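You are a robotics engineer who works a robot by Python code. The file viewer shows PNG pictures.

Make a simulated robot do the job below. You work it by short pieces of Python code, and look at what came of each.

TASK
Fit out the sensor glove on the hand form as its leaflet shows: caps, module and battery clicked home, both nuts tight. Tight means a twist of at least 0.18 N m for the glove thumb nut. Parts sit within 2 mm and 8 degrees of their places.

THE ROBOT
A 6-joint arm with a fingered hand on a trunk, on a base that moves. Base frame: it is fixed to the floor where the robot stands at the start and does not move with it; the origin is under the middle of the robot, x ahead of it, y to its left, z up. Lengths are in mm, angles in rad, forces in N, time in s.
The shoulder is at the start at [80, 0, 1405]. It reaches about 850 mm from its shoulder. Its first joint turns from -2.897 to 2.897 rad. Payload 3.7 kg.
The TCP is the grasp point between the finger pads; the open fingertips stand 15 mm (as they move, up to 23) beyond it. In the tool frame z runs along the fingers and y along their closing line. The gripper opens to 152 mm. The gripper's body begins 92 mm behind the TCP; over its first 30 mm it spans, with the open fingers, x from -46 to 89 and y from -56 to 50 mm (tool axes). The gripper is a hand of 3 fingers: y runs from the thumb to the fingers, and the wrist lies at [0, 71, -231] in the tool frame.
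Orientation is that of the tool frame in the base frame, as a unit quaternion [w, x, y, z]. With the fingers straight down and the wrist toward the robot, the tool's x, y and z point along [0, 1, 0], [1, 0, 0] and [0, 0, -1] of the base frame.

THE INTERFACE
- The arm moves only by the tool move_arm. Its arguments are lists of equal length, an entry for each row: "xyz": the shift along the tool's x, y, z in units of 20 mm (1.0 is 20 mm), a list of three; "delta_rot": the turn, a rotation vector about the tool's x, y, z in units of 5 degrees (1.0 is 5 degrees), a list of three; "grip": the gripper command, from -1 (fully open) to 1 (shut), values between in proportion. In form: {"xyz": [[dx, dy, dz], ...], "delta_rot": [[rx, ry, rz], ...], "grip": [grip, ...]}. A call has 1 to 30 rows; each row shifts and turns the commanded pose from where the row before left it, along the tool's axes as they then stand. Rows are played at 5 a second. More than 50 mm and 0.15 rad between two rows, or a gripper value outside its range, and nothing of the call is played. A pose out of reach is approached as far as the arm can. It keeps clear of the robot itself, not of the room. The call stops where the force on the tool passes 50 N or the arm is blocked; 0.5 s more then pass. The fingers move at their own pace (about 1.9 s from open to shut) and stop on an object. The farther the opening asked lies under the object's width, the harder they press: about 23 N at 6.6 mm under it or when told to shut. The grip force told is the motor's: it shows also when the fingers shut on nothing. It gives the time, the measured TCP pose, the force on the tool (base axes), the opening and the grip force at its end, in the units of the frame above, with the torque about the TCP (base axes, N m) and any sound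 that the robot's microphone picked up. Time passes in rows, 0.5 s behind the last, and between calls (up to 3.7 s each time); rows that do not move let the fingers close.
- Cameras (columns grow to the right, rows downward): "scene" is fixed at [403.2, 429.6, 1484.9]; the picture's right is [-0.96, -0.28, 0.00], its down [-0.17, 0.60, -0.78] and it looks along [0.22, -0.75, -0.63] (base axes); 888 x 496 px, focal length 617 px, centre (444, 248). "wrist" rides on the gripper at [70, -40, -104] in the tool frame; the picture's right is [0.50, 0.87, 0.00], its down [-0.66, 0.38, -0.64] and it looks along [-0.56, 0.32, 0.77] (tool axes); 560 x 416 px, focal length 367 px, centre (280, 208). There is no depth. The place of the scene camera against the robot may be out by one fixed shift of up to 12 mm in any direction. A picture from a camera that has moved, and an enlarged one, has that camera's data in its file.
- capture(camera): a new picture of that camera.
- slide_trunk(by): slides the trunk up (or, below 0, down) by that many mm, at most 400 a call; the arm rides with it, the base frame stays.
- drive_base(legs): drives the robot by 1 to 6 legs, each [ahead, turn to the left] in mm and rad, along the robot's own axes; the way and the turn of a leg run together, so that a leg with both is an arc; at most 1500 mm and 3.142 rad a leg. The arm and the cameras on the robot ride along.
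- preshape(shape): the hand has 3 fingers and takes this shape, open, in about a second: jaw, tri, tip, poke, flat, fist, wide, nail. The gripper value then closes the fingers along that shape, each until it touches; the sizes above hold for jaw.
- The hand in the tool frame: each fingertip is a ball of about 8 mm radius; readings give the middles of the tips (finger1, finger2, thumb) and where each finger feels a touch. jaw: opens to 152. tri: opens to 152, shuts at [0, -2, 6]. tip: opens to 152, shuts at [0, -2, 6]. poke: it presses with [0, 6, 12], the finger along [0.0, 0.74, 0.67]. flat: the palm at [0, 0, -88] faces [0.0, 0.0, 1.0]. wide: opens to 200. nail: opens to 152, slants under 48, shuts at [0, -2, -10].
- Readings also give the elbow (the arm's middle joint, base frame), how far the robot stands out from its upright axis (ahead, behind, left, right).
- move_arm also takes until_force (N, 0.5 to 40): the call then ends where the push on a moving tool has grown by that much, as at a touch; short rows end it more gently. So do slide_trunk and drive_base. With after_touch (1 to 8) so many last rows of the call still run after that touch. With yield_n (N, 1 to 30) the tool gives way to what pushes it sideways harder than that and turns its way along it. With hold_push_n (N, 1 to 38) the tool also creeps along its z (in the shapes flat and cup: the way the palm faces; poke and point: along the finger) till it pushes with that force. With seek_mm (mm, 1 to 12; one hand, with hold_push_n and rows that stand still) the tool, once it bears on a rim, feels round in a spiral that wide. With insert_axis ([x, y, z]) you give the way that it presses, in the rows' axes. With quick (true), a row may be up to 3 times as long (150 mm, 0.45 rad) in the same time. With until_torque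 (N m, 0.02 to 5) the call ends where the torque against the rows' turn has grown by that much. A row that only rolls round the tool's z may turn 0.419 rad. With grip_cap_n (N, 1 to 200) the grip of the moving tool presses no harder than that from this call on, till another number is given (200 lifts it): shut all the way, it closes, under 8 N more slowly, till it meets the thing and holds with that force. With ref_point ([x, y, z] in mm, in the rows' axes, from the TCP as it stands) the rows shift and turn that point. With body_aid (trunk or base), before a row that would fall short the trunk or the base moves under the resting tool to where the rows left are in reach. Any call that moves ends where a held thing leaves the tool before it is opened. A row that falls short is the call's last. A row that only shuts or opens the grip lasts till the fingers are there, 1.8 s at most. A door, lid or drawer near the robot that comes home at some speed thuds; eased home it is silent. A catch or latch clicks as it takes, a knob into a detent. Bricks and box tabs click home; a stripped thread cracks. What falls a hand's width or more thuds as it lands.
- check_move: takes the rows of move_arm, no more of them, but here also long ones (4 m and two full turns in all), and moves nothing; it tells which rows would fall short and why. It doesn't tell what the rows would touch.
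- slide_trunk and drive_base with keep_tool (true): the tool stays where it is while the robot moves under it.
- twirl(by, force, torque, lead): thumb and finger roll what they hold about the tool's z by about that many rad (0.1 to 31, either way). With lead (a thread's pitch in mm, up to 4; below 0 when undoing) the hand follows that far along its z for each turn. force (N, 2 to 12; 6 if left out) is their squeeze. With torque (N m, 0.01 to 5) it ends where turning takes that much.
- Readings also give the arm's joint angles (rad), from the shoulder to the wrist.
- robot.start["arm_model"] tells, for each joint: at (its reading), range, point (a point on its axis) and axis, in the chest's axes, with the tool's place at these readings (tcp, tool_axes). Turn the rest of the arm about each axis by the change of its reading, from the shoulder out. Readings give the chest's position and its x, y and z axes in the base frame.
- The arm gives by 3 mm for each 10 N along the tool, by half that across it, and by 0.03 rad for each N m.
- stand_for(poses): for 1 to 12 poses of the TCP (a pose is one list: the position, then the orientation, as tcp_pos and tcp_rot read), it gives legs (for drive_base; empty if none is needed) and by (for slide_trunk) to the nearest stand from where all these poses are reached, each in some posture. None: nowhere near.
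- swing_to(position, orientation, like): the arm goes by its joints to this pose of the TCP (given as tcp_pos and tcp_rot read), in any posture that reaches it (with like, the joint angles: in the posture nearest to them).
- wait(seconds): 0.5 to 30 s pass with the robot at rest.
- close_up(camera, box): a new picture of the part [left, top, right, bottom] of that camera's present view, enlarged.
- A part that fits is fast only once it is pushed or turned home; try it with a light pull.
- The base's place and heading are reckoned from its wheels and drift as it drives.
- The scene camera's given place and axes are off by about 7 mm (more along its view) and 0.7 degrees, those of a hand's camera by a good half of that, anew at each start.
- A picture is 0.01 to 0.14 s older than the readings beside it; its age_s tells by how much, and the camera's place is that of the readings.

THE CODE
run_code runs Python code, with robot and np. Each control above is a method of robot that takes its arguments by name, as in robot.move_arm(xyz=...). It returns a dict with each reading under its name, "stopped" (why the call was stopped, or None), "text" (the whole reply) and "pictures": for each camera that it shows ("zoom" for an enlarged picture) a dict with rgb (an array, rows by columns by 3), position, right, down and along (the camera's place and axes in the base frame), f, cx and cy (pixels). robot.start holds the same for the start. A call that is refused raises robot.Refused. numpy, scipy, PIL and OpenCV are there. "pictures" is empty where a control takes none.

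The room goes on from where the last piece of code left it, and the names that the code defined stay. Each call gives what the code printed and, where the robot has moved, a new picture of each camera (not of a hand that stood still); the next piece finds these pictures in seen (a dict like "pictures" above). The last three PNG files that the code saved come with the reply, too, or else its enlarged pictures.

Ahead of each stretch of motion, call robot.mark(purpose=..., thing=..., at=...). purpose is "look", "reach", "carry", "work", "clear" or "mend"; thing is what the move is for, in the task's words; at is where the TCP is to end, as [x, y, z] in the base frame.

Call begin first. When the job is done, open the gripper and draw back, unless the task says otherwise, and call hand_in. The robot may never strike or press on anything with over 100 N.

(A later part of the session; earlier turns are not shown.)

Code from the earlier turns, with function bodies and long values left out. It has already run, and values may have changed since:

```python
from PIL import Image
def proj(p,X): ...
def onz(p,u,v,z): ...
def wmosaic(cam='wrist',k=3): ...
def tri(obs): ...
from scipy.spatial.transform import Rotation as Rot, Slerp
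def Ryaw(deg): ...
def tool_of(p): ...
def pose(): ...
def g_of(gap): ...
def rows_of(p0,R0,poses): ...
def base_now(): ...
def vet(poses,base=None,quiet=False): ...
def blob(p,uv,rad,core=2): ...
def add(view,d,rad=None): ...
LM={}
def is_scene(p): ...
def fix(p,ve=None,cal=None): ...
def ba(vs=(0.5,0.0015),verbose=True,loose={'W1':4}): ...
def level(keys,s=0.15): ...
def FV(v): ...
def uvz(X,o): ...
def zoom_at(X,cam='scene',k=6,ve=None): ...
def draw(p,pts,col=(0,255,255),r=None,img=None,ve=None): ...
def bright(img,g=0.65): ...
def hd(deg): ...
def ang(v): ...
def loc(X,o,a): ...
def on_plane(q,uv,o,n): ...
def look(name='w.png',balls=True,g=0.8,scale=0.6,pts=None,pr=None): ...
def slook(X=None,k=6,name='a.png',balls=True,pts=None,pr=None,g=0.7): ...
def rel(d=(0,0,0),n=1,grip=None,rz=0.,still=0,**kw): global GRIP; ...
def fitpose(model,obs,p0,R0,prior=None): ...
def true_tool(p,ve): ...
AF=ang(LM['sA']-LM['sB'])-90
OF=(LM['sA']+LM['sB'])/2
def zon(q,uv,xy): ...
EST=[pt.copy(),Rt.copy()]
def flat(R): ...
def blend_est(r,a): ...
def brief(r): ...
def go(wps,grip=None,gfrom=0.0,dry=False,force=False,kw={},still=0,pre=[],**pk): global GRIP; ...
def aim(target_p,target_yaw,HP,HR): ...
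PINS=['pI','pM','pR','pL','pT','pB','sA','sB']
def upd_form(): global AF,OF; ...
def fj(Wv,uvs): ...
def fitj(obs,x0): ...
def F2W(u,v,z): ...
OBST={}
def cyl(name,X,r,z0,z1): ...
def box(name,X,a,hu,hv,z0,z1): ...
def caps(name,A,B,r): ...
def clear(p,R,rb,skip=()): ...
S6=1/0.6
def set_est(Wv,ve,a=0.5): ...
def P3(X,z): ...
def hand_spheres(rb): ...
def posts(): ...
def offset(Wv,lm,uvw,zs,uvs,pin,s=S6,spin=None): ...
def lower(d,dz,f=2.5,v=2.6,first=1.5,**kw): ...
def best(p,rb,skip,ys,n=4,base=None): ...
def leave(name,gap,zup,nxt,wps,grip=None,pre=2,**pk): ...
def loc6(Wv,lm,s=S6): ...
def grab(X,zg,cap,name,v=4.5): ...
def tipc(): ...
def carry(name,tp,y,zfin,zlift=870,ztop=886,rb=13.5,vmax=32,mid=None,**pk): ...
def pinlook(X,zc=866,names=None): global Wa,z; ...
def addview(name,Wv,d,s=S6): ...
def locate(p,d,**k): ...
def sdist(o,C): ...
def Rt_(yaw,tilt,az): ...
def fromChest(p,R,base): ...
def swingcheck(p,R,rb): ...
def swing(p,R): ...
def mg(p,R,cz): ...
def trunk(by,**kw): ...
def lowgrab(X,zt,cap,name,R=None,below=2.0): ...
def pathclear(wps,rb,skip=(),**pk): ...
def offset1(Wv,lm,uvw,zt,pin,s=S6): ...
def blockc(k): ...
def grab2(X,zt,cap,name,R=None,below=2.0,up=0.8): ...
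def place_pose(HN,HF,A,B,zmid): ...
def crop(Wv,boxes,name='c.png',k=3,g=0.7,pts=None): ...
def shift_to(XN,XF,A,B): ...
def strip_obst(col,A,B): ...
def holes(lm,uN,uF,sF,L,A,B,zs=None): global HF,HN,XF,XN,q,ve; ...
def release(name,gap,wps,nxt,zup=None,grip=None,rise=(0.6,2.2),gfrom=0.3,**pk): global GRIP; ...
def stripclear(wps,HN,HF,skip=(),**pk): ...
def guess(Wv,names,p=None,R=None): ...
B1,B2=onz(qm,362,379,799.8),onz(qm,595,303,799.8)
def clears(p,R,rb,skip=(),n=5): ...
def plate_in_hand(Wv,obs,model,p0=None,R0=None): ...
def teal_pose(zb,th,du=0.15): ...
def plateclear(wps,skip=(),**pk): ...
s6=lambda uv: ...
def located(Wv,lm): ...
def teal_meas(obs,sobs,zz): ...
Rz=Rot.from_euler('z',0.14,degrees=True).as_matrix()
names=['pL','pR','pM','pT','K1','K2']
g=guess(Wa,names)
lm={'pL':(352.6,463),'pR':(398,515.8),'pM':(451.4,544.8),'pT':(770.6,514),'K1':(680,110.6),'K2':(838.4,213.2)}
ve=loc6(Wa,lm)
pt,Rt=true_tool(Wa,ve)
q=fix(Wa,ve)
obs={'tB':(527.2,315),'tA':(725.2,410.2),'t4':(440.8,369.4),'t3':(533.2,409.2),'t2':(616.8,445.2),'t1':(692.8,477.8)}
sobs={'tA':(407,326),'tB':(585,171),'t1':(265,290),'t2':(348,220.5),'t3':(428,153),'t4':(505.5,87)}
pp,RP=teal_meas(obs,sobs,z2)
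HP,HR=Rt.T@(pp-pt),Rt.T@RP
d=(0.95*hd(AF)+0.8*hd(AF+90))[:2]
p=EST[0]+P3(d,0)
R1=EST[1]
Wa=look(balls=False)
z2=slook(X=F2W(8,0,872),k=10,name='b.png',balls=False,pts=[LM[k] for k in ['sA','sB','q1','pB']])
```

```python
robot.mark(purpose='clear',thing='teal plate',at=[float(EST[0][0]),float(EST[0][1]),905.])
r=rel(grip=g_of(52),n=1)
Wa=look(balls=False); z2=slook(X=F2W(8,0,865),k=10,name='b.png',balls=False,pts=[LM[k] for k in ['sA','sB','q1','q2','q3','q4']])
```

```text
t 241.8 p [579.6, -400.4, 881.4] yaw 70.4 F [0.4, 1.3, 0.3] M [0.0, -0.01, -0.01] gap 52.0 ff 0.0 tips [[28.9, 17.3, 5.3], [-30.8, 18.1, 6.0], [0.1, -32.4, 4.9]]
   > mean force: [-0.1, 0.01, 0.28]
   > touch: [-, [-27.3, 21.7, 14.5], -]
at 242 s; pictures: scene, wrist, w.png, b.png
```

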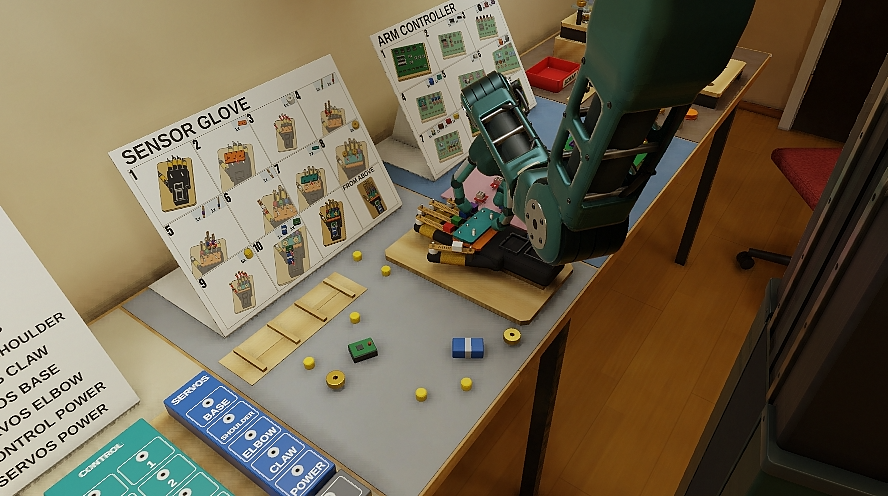

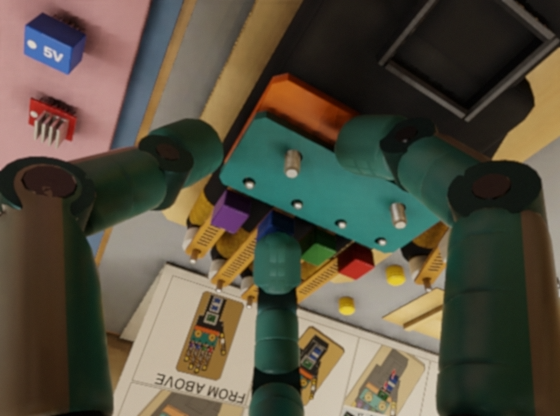

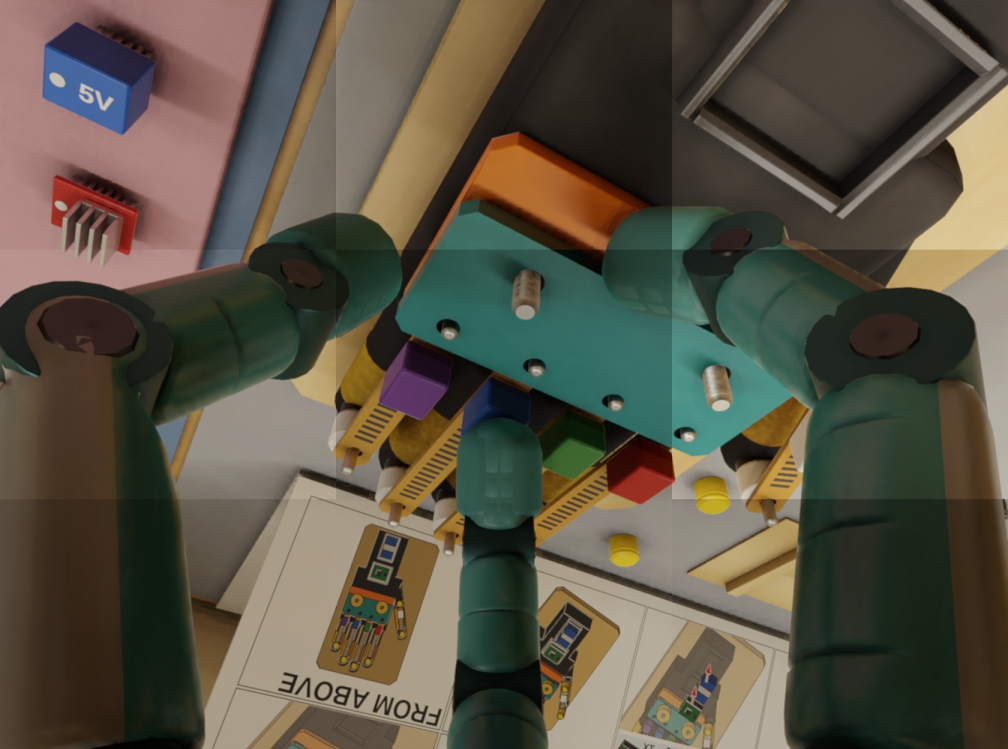

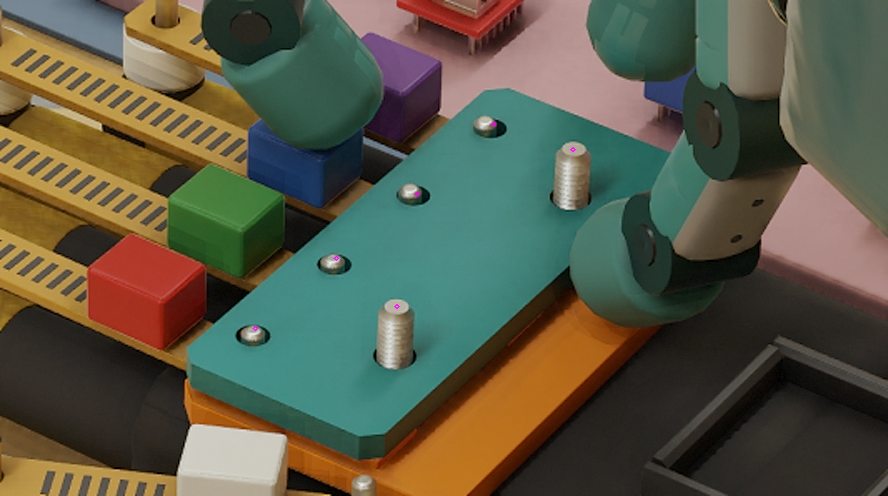

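```python
lm={'sB':(525,312),'sA':(720,405),'K1':(679,116),'K2':(839,219),'pL':(347,471),'pR':(394,524),'pT':(772,521)}
ve=loc6(Wa,lm); q=fix(Wa,ve); W31=Wa
for k,(a,b) in {'q1':((688,436),(253,331)),'q2':((616,404),(333,260)),'q3':((537,370),(409,190)),'q4':((450,334),(485,122))}.items():
    X,e=tri([(q,s6(a)),(fix(z2),b)]); print(k,loc(X,OF,AF),np.round(e,2)); LM[k]=X
X,e=tri([(q,s6((462,213))),(fix(z2),(700,160))]); 
X,e=tri([(q,s6((697,455))),(fix(z2),(188,357))]); print('teal corner',loc(X,OF,AF),e)
box('tealp',F2W(9.25,0,0),AF,19.6,48,857,862.8)
for i in range(4): cyl('op%d'%i,LM['q%d'%(i+1)],2,856,864.6)
cz=1433
print(best(P3(LM['n1'],816),23.5,('n1',),range(70,135,5),n=8)); print(best(P3(LM['n2'],816),23.5,('n2',),range(60,270,5),n=10))
for s in ('sA','sB'): print(s,[(yy,mg(P3(LM[s],884),yy,cz)) for yy in range(0,150,10)])
```

```text
locate worst px 2.8
tool [ 578.62 -401.38  881.6 ] yaw 70.37 [ 7.63 -2.09] | est was [ 0.73 -0.33 -0.65] 70.51 [ 7.67 -2.16]
q1 [ 21.1   37.11 864.69] [0.13 0.13]
q2 [ 21.34  13.14 864.52] [0.2 0.2]
q3 [ 21.88 -10.79 864.44] [0.3 0.3]
q4 [ 22.2  -34.81 864.68] [0.14 0.14]
teal corner [ 27.66  46.69 862.73] [np.float64(0.255592798972022), np.float64(0.2555927989722796)]
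[(120, 16.7, 'c2'), (115, 14.7, 'module'), (125, 13.8, 'c2'), (110, 12.0, 'module'), (130, 11.0, 'c2'), (105, 9.3, 'module'), (100, 6.8, 'module'), (95, 4.4, 'module')]
[(140, 11.8, 'board'), (145, 10.1, 'board'), (135, 9.2, 'board'), (150, 7.7, 'board'), (130, 6.7, 'board'), (155, 5.1, 'board'), (160, 2.5, 'board'), (115, 0.5, 'board'), (235, 0.5, 'board'), (165, -0.2, 'board')]
sA [(0, -0.06), (10, 0.01), (20, 0.09), (30, 0.18), (40, 0.28), (50, 0.38), (60, 0.48), (70, 0.58), (80, 0.68), (90, 0.6), (100, 0.4), (110, 0.18), (120, -0.05), (130, 0.01), (140, 0.24)]
sB [(0, 0.05), (10, 0.12), (20, 0.2), (30, 0.29), (40, 0.39), (50, 0.48), (60, 0.58), (70, 0.68), (80, 0.68), (90, 0.49), (100, 0.27), (110, 0.04), (120, -0.09), (130, 0.15), (140, 0.37)]
at 242 s; pictures: none, as the robot has not moved
```

```python
yaw=112; PG=LM['n1'].copy()
Rm=Rt_(85,3,AF+180)
wps=[(EST[0]+[-1.5,0.5,22],EST[1]),((625,-280,905),Rm),((695,-80,868),108),(P3(PG,848),yaw),(P3(PG,830),yaw)]
print(pathclear(wps,34,blend=22,skip=('block_blue',)))
robot.mark(purpose='reach',thing='first thumb nut',at=[float(PG[0]),float(PG[1]),830.])
r=go(wps,grip=g_of(32),gfrom=0.3,vmax=38,blend=22)
Wa=look(pts=[LM[k] for k in ['n1','bc3','bc4','md3']]); z=slook(X=P3(PG,812),pts=[LM['n1']])
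```

```text
(12.2, 'tealp', 1)
rows 14 min margin 0.49 at 10 max jump 0.12 q_end [-0.27  0.03  0.    1.55 -0.68 -1.43 -1.76]
t 245.1 p [705.7, -46.4, 830.5] yaw 112.3 F [-0.3, -0.2, 0.5] M [0.0, 0.01, 0.01] gap 32.6 ff 0.1 tips [[20.7, 11.2, 6.6], [-21.0, 11.6, 5.6], [-0.1, -25.0, 6.3]]
   read-est [-1.25 -0.3   0.39] [-0.03 -0.02  0.26]
at 245 s; pictures: scene, wrist, w.png, a.png
```

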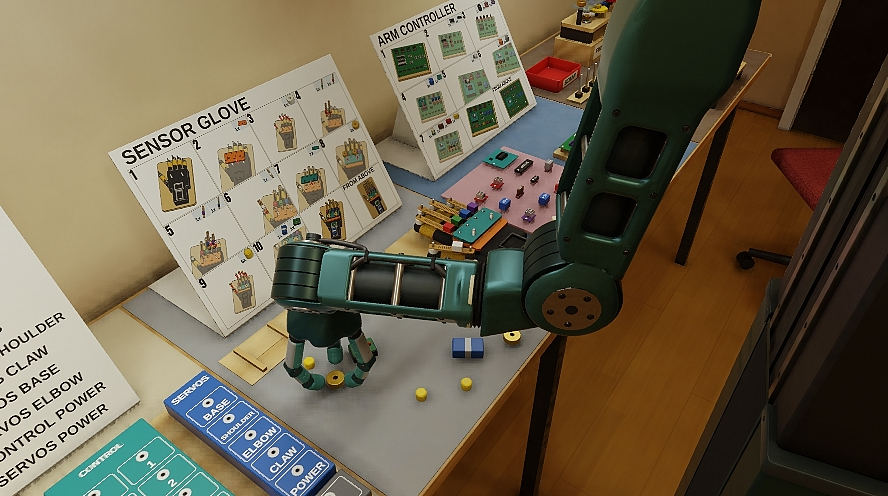

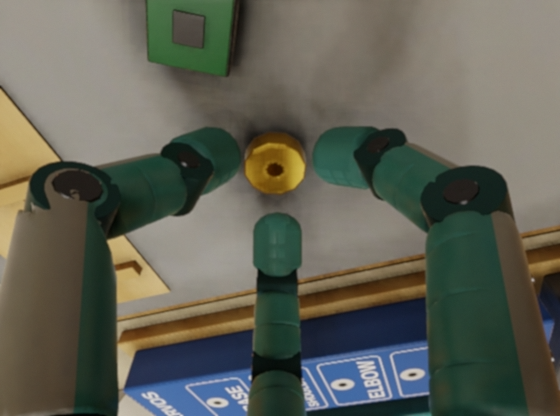

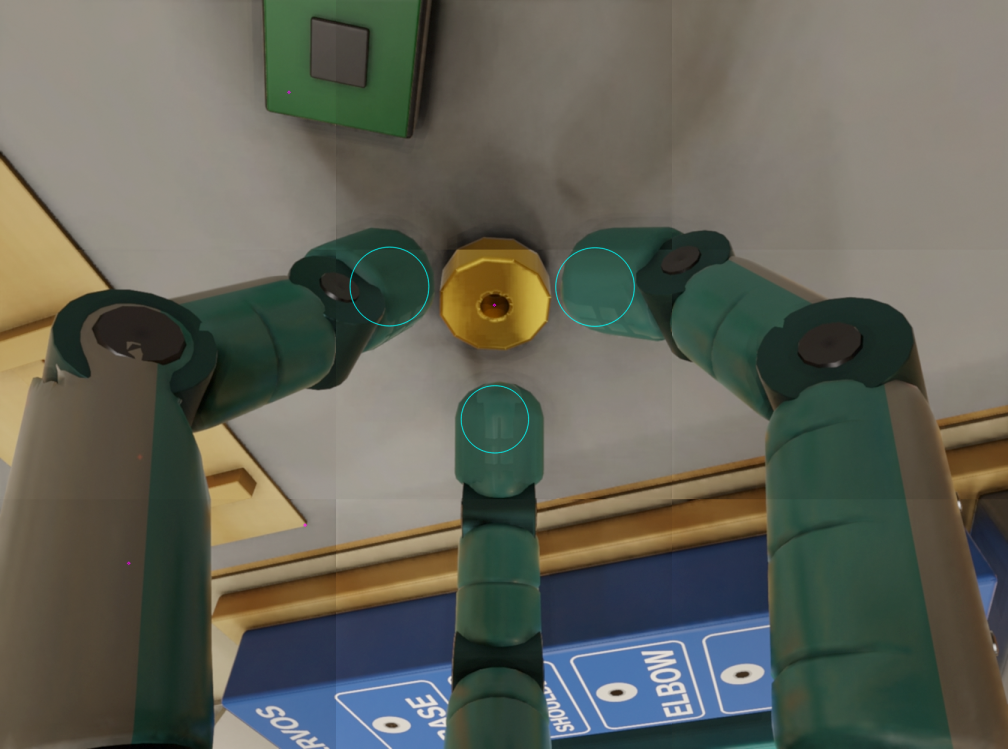

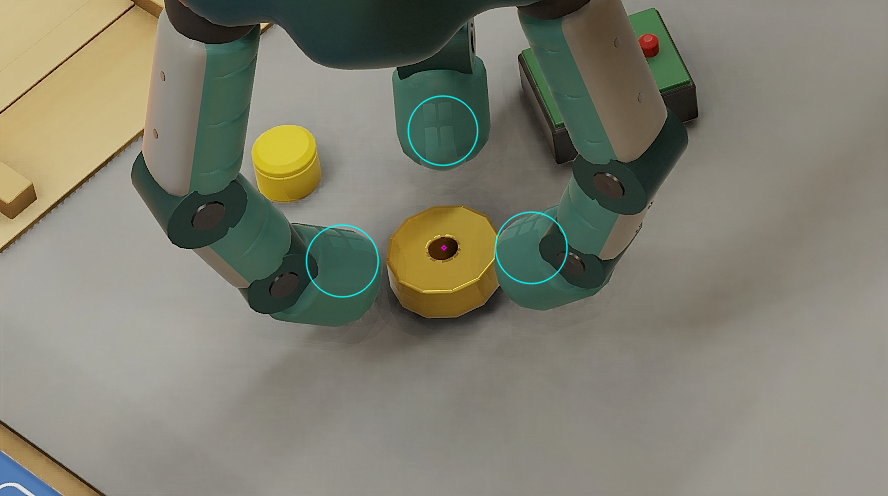

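```python
LM['mdT1']=P3(B1,811); LM['mdT3']=P3(LM['md3'],811)
ve=loc6(Wa,{'n1':(495,306),'bc3':(307,524),'mdT1':(412,138),'mdT3':(266,110)})
ok=grab2(PG,815.7,8,'first thumb nut',R=Ryaw(yaw),below=1.4,up=0.8)
print(ok)
Wa=look(pts=[LM[k] for k in ['n1','bc3','mdT1','mdT3']]); z=slook(X=P3(PG,812),pts=[LM['n1']],balls=False)
```

```text
locate worst px 6.9
tool [708.34 -44.46 827.7 ] yaw 112.05 [0.61 0.87] | est was [-1.14 -1.13  2.46] 112.11 [ 0.01 -0.01]
t 246.7 p [703.3, -45.3, 817.8] yaw 112.4 F [-0.3, 0.4, 0.5] M [0.02, 0.0, 0.0] gap 32.6 ff 0.0 tips [[20.7, 11.2, 6.6], [-21.0, 11.6, 5.6], [-0.1, -25.0, 6.3]]
z 817.4249420428987 None
t 247.8 p [703.4, -45.2, 817.9] yaw 112.4 F [0.0, 0.4, 0.3] M [0.02, -0.01, -0.01] gap 20.6 ff 5.9 tips [[13.6, 8.5, 6.1], [-15.8, 9.2, 6.4], [-0.2, -19.5, 6.2]]
   > mean force: [0.25, -0.11, 0.41]
   > touch: [[10.2, 3.8, 6.3], [-11.0, 5.5, 5.9], [0.5, -14.1, 5.9]]
True
at 248 s; pictures: scene, wrist, w.png, a.png
```

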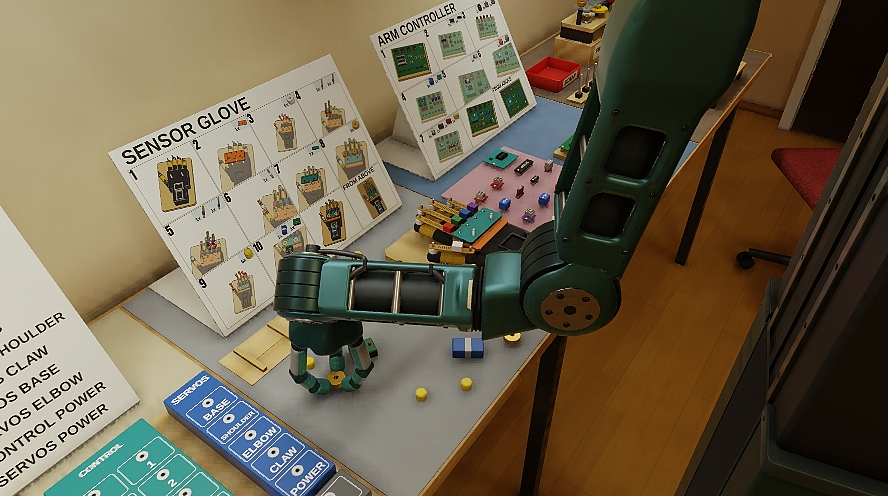

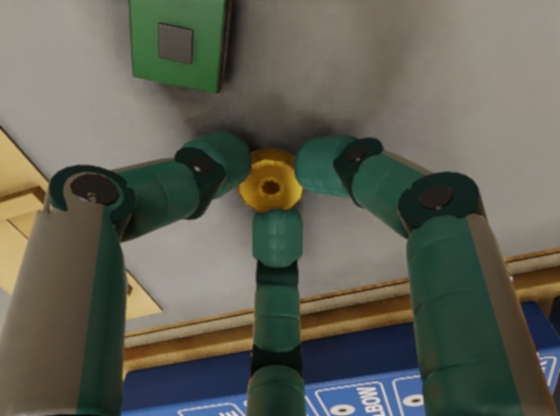

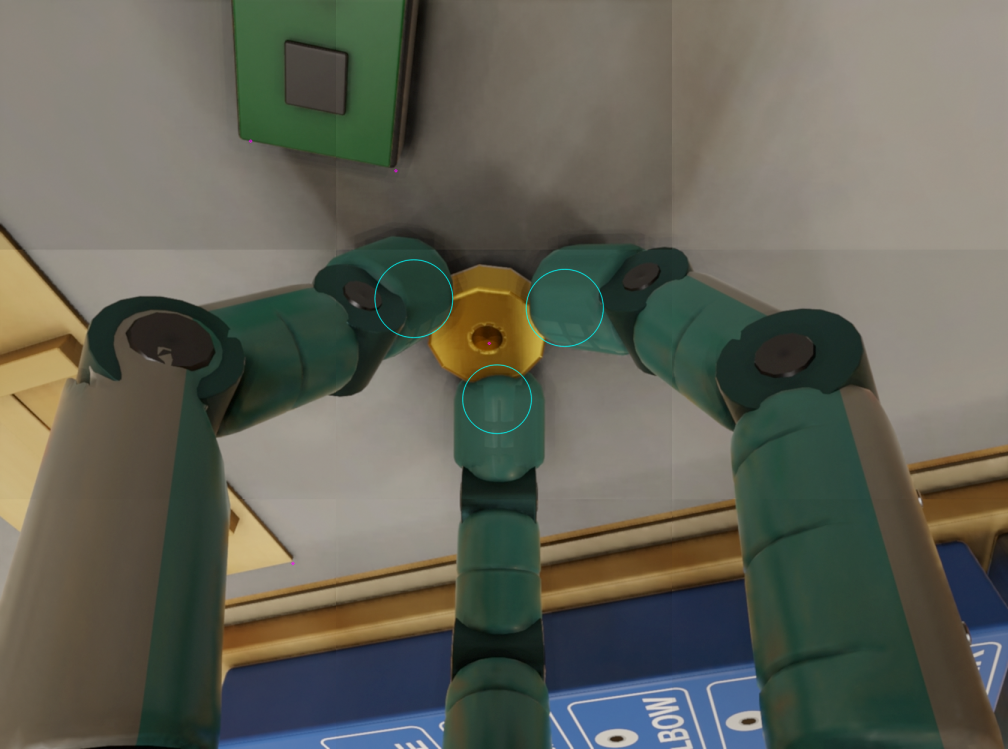

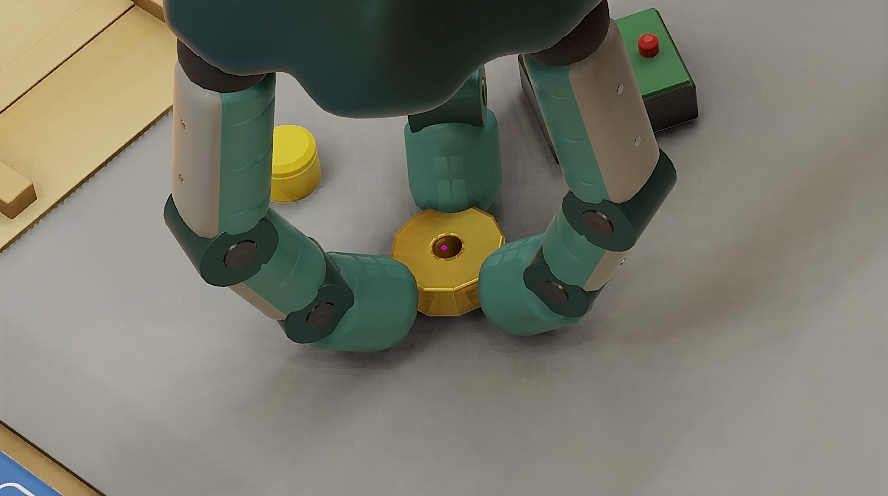

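```python
for k in ('mdT1','mdT3'): LM.pop(k)
Xn=onz(fix(z),448,246,811.8); print(Xn)
t,Rm=tool_of(Wa); qq=fix(Wa)
# nut top outline: left and right corners give its distance from the camera
for zt_ in (4,5,6,7):
    P=[Rm.T@(on_plane(qq,s6(uv),t+zt_*Rm[:,2],Rm[:,2])-t) for uv in [(487,338),(430,340),(544,340)]]; print(zt_,P[0],np.linalg.norm(P[1]-P[2]))
A_,B_=onz(fix(z),391,250,811.8),onz(fix(z),505,242,811.8); print(np.linalg.norm(A_-B_))
print([pose()[0] for _ in range(2)],EST[0])
LM['nn']=Xn; v_,e=locate(Wa,{'nn':s6((487,338)),'bc3':s6((294,562))}); print(true_tool(Wa,v_)[0],e)
```

```text
[707.1  -46.35 811.8 ]
4 [ 0.07 -2.36  4.  ] 24.118370469448458
5 [-0.59 -2.01  5.  ] 24.333565458407474
6 [-1.25 -1.67  6.  ] 24.548760447366572
7 [-1.91 -1.32  7.  ] 24.763955436325563
25.77748896311597
[array([705.85, -45.27, 817.13]), array([705.85, -45.27, 817.13])] [707.69 -45.47 816.96]
[705.36 -45.25 817.81] 0.38288971256724835
at 248 s; pictures: none, as the robot has not moved
```

```python
EST[0]=np.array([705.6,-45.3,817.5]); OBST.pop('n1',None)
robot.mark(purpose='carry',thing='first thumb nut',at=[float(LM['sB'][0]),float(LM['sB'][1]),889.])
W0=Wa
r=go([(P3(EST[0],836),EST[1])],vmax=9)
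Wa=wmosaic(); crop(W0,[(487,338),(487,290)],name='c.png'); a=np.array(Image.open('c.png')); crop(Wa,[(487,338),(487,290)],name='c.png'); Image.fromarray(np.hstack([a,np.array(Image.open('c.png'))])).save('c.png')
```

```text
rows 4 min margin 0.56 at 3 max jump 0.03 q_end [-0.27  0.02  0.    1.58 -0.68 -1.45 -1.77]
t 249.1 p [704.0, -45.1, 836.7] yaw 112.4 F [-0.4, -0.1, -0.3] M [0.02, -0.01, 0.01] gap 21.7 ff 7.8 tips [[13.6, 8.5, 6.1], [-14.7, 9.1, 5.2], [-0.2, -19.5, 6.2]]
   > touch: [[9.9, 3.6, 6.1], [-11.4, 5.1, 5.4], [0.3, -15.1, 5.4]]
   read-est [-1.13 -0.26  0.41] [-0.59  0.28  0.34]
at 249 s; pictures: scene, wrist, c.png
```

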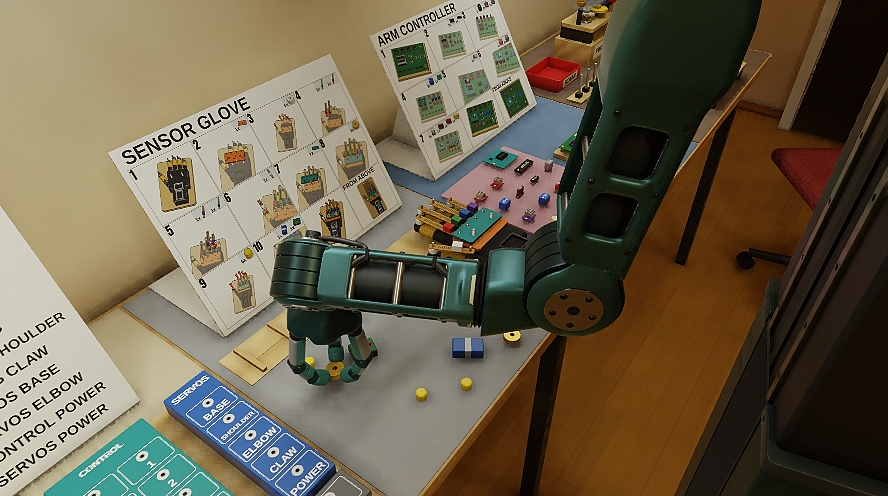

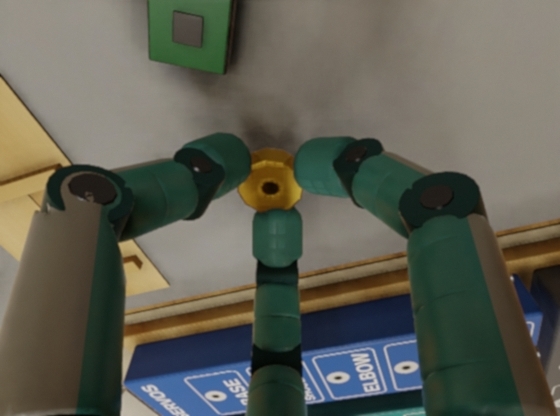

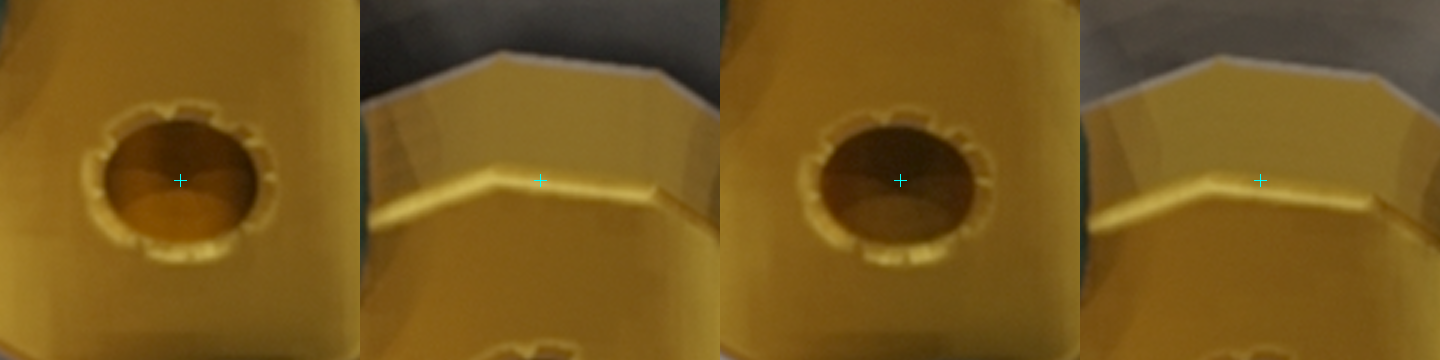

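```python
HNUT=np.array([-1.0,-1.8,5.6]); y=102
tp=P3(LM['sB'],893.5)-P3(Ryaw(y)@HNUT,0)
wps=[((695,-75,866),111),((630,-260,906),106),(P3(tp,906)+[8,24,0],y),(P3(tp,902),y),(tp,y)]
print(pathclear(wps,18.5,blend=22))
r=go(wps,vmax=34,blend=22)
pinlook(OF,zc=875,names=PINS+['q1','q2','q3','q4','K1','K2'])
```

```text
(12.4, 'sB', 99)
rows 14 min margin 0.21 at 12 max jump 0.12 q_end [ 0.92  0.15  0.    1.64 -0.23 -1.13 -2.79]
t 252.4 p [573.9, -394.8, 896.5] yaw 102.4 F [-0.4, 0.3, -0.3] M [0.02, -0.01, -0.02] gap 21.3 ff 7.7 tips [[13.6, 8.5, 6.1], [-14.7, 9.1, 5.2], [-0.2, -19.5, 6.2]]
   > touch: [[8.7, 4.2, 6.4], [-12.1, 4.4, 6.0], [0.0, -14.0, 6.6]]
   read-est [1.4  0.69 2.66] [-0.35  0.12  0.35]
at 252 s; pictures: scene, wrist, w.png, a.png
```

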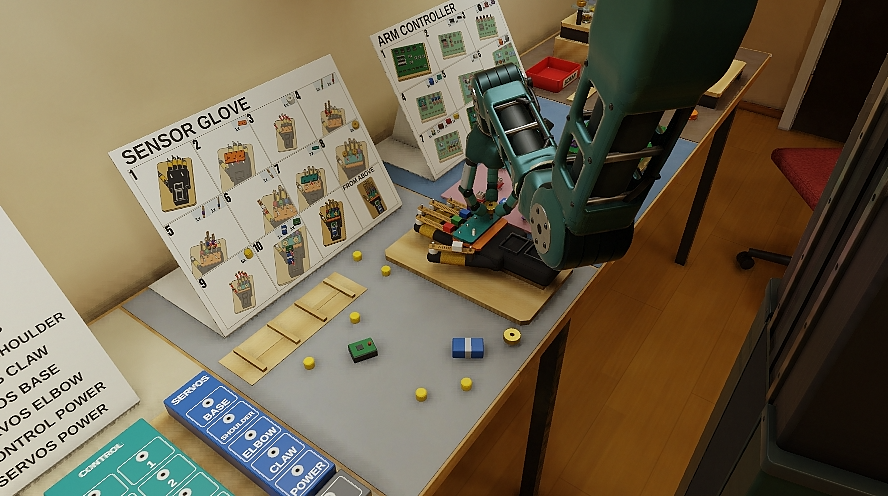

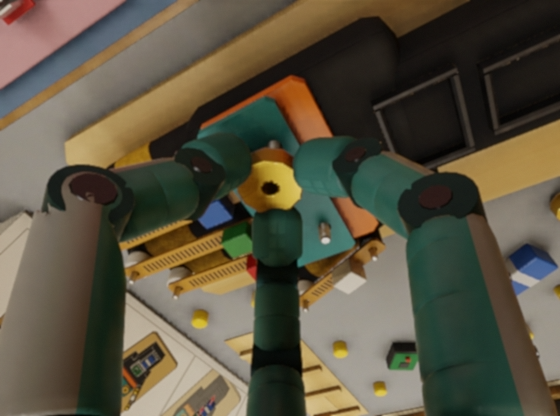

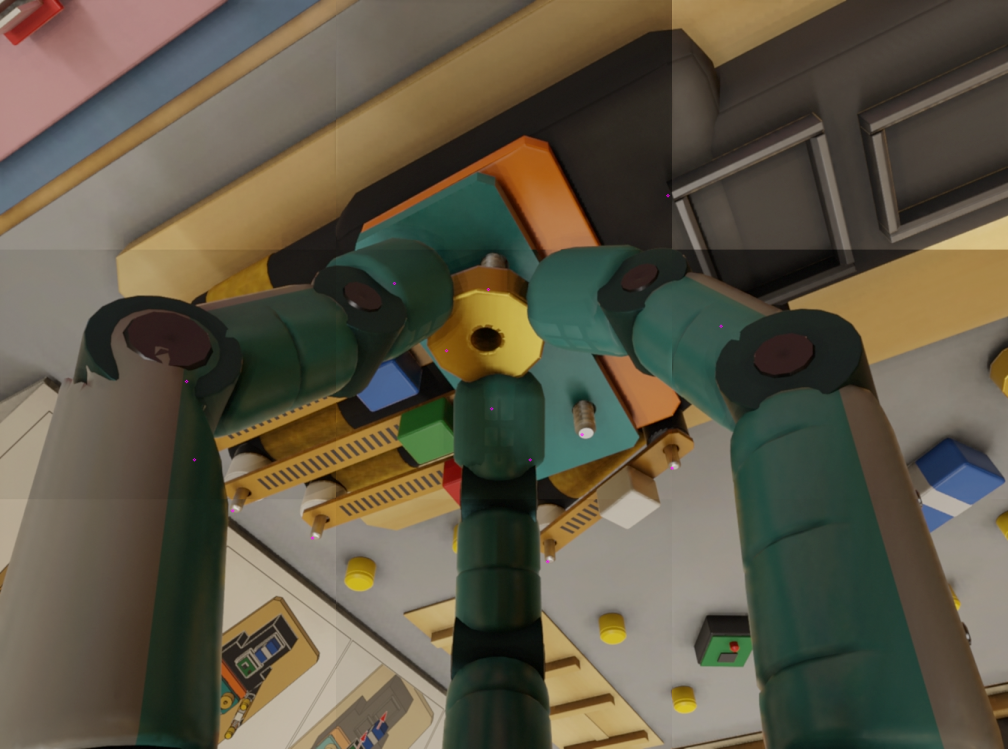

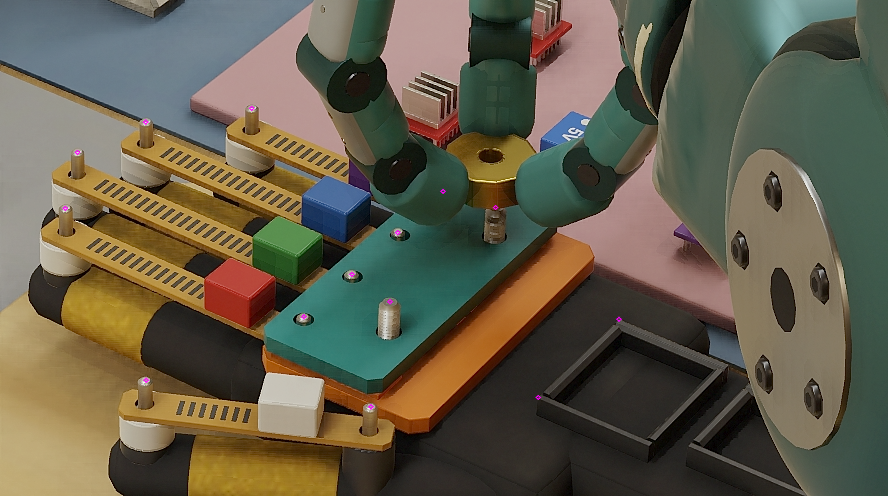

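```python
W32=Wa
lm={'sA':(586,433),'pB':(675,465),'pT':(551,559),'pI':(314,536),'pM':(235,508),'K1':(671,192)}
crop(Wa,list(lm.values())+[(487,339),(817,113)])
z2=slook(X=P3(LM['sB'],882),k=14,name='b.png',balls=False,pts=[LM['sB']])
```

```text
at 252 s; pictures: c.png, b.png
```

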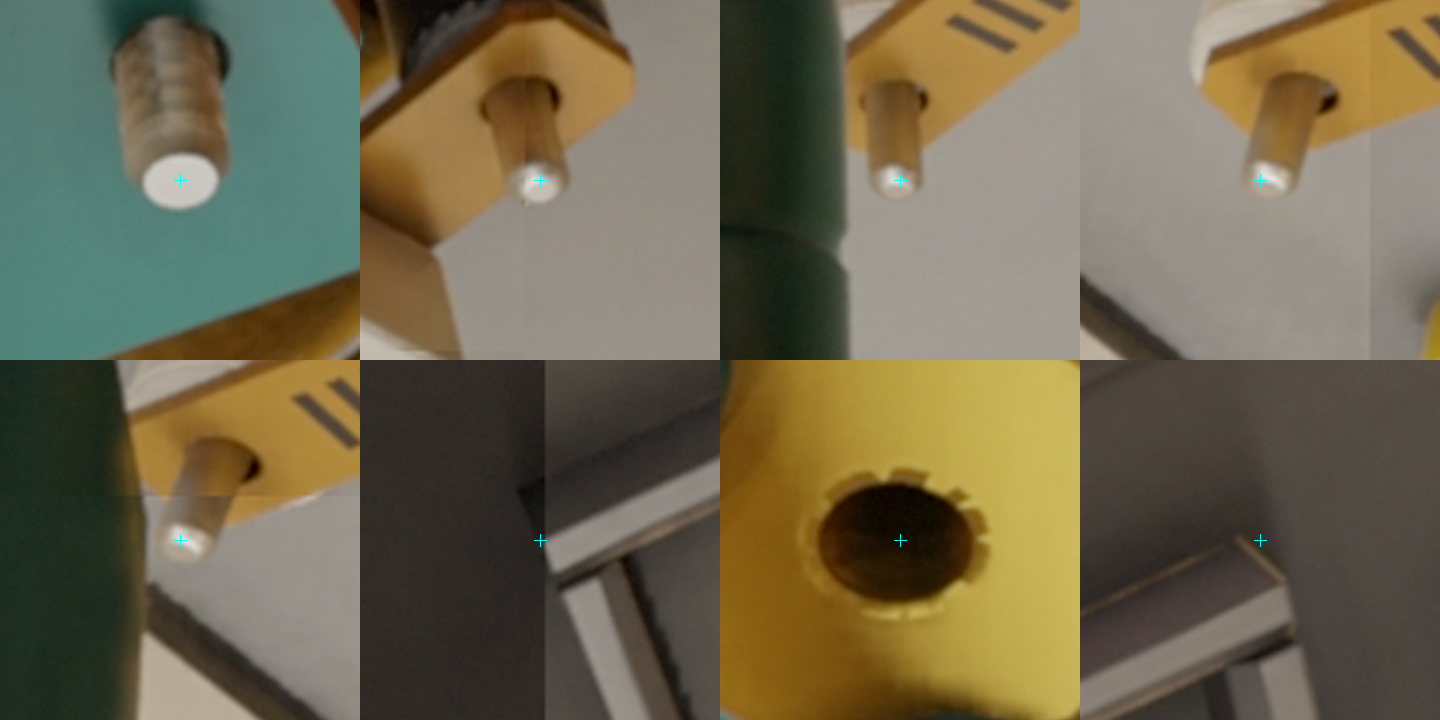

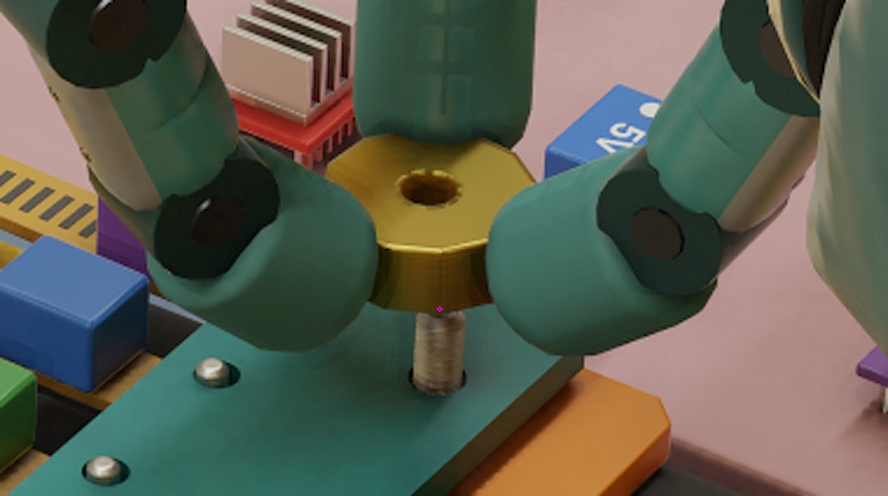

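```python
lm={'sA':(586.2,433.4),'pB':(674.8,466),'pT':(550,559.4),'pI':(315.4,536),'pM':(236,509),'K1':(672,192.4)}
ve=loc6(Wa,lm); pt,Rt=true_tool(Wa,ve); q=fix(Wa,ve)
X,e=tri([(q,s6((486,339.6))),(fix(z2),(429.5,188))]); HNUT=Rt.T@(X-pt); print(X,e,HNUT,'to stud',LM['sB']-X)
print('K4',loc(onz(q,*s6((821.8,121.6)),857.3),OF,AF))
# tilt of the nut: bottom corner against top corner in the wrist picture
crop(Wa,[(487,280),(440,345),(535,345)])
```

```text
locate worst px 1.5
tool [ 573.96 -394.59  896.04] yaw 102.26 [-0.08 -0.27] | est was [-1.34 -0.35 -1.48] 102.14 [-0.05 -0.14]
[ 575.53 -396.18  890.71] [np.float64(0.06967341606461083), np.float64(0.06967341606465416)] [-1.21 -1.86  5.34] to stud [ -2.12  -0.59 -17.7 ]
K4 [-79.24 -21.43 857.3 ]
at 252 s; pictures: c.png
```

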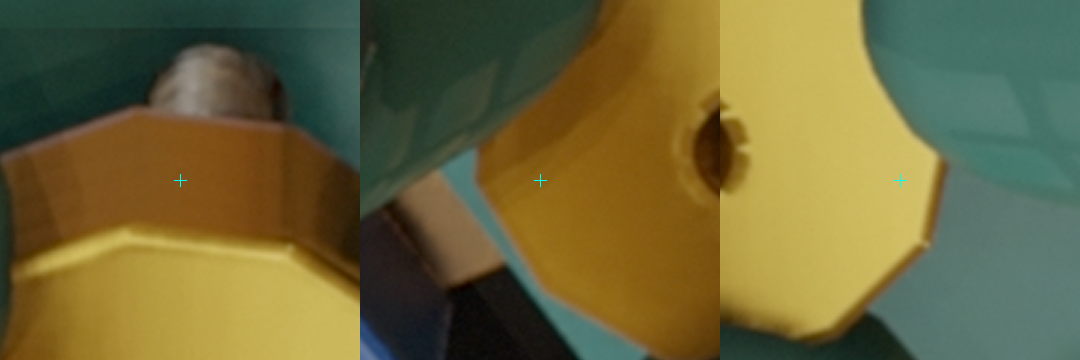

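```python
d=(LM['sB']-X)[:2]
r=go([(EST[0]+P3(d,-4.6),EST[1])],vmax=3,ease=False,kw=dict(until_force=2.5))
Wa=wmosaic(); names=['sA','pB','pT','pI','pM','K1']
g=guess(Wa,names); print(g)
crop(Wa,list(g.values())+[(487,339)])
z2=slook(X=P3(LM['sB'],882),k=14,name='b.png',balls=False,pts=[LM['sB']])
```

```text
rows 2 min margin 0.22 at 1 max jump 0.01 q_end [ 0.92  0.15  0.    1.63 -0.23 -1.12 -2.79]
t 253.3 p [570.0, -396.1, 892.9] yaw 102.3 F [1.0, -0.3, 0.1] M [-0.01, -0.01, 0.02] gap 21.2 ff 8.0 tips [[13.6, 8.5, 6.1], [-14.7, 9.1, 5.2], [-0.2, -19.5, 6.2]]
   > touch: [[8.9, 3.8, 5.9], [-10.8, 5.0, 5.4], [-0.4, -14.2, 6.1]]
   read-est [-1.58 -0.96  1.19] [-0.14  0.04  0.07]
{'sA': (583, 449), 'pB': (674, 481), 'pT': (548, 574), 'pI': (311, 551), 'pM': (230, 524), 'K1': (670, 210)}
at 253 s; pictures: scene, wrist, c.png, b.png
```

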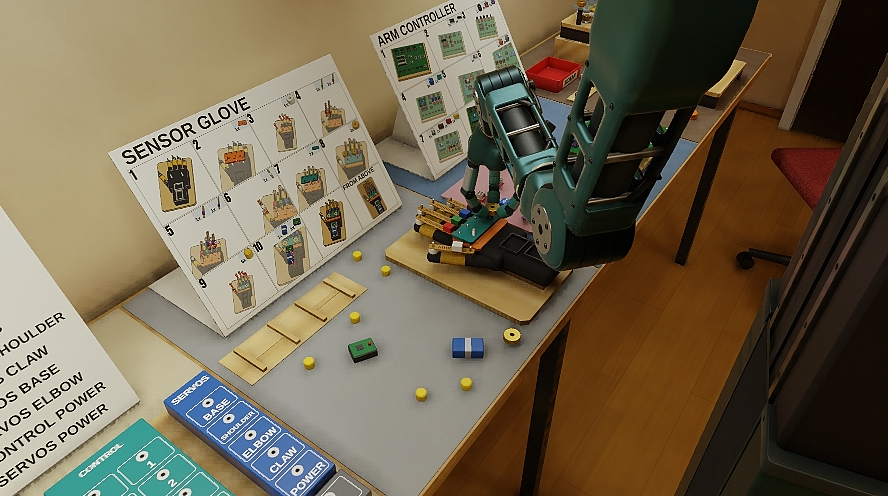

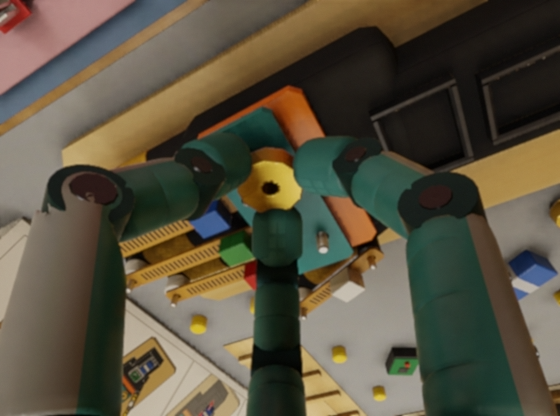

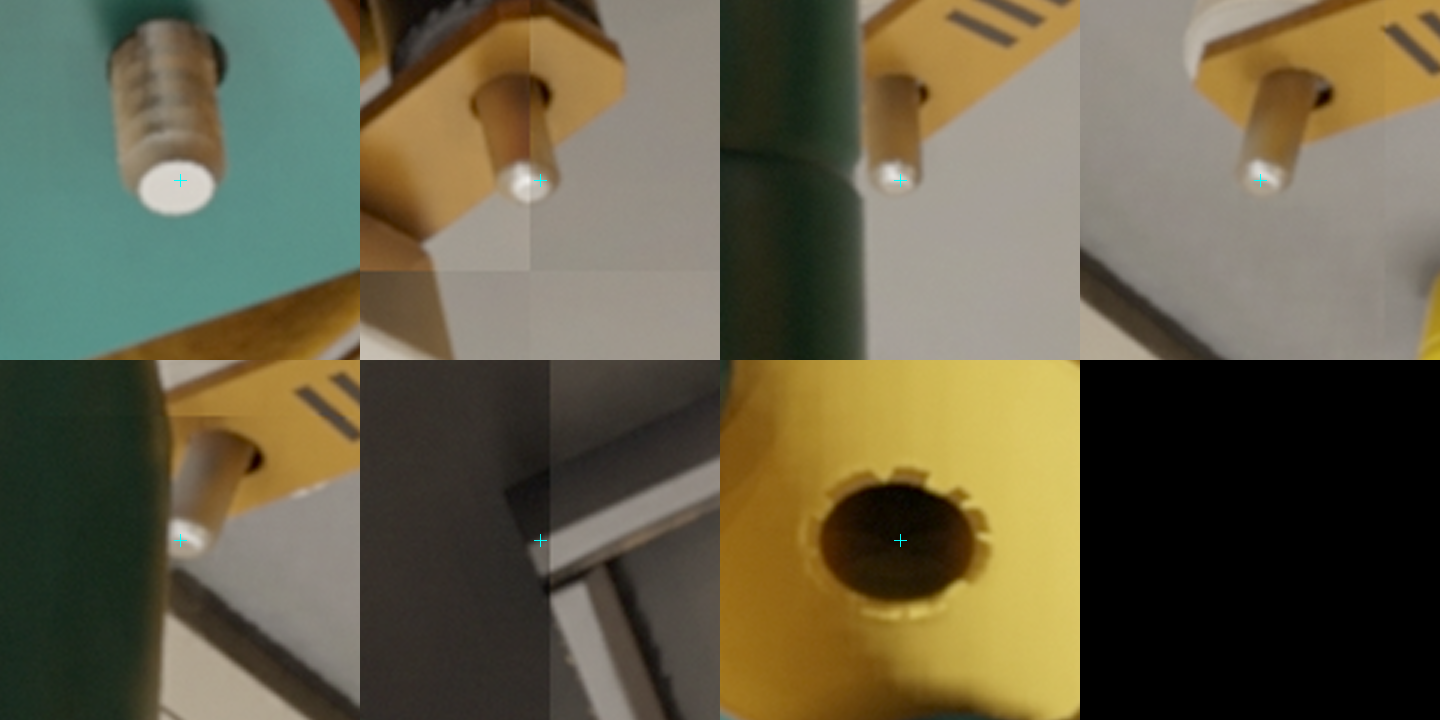

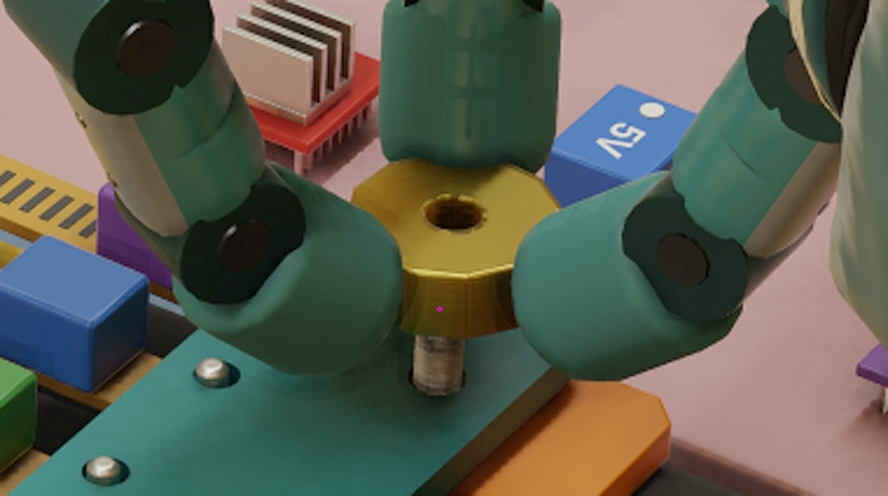

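```python
lm={'sA':(582.2,450.6),'pB':(671.6,481.8),'pT':(547,573.4),'pI':(312,550.8),'pM':(231,523.6),'K1':(667.6,210.8)}
ve=loc6(Wa,lm); pt,Rt=true_tool(Wa,ve); q=fix(Wa,ve)
X,e=tri([(q,s6((486.4,339.6))),(fix(z2),(454,213))]); HNUT=Rt.T@(X-pt); print(X,e,HNUT,'to stud',LM['sB']-X)
d=(LM['sB']-X)[:2]
if np.linalg.norm(d)<2:
    p=EST[0]+P3(0.85*d,0); R1=EST[1]
    r=go([(p-[0,0,0.3],R1),(p-[0,0,8],R1)],vmax=1.2,ease=False,blend=0.2,kw=dict(until_force=2.5))
    Wa=look(balls=False); z2=slook(X=P3(LM['sB'],882),k=14,name='b.png',balls=False,pts=[LM['sB']])
```

```text
locate worst px 1.7
tool [ 570.91 -395.67  892.39] yaw 102.19 [-0.08 -0.32] | est was [ 0.76  0.4  -0.83] 102.20 [-0.07 -0.22]
[ 572.53 -397.17  886.99] [np.float64(0.016444393467720267), np.float64(0.01644439346781537)] [-1.28 -1.77  5.41] to stud [  0.88   0.4  -13.98]
rows 8 min margin 0.22 at 0 max jump 0.00 q_end [ 0.92  0.15  0.    1.61 -0.24 -1.09 -2.78]
t 255.3 p [571.6, -394.4, 887.5] yaw 102.3 F [0.1, -0.7, -1.6] M [0.01, 0.0, 0.0] gap 21.3 ff 7.7 tips [[13.6, 8.5, 6.1], [-14.7, 9.1, 5.2], [-0.2, -19.5, 6.2]]
   > touch: [[9.5, 4.0, 5.4], [-10.8, 4.1, 6.3], [0.8, -14.3, 5.7]]
   > stopped in row 8: the force on the tool changed by as much as was asked; the commanded pose now lies on the row's line, as far along as the tool got
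   read-est [0.04 0.79 0.  ] [-0.05  0.03  0.08]
at 255 s; pictures: scene, wrist, w.png, b.png
```

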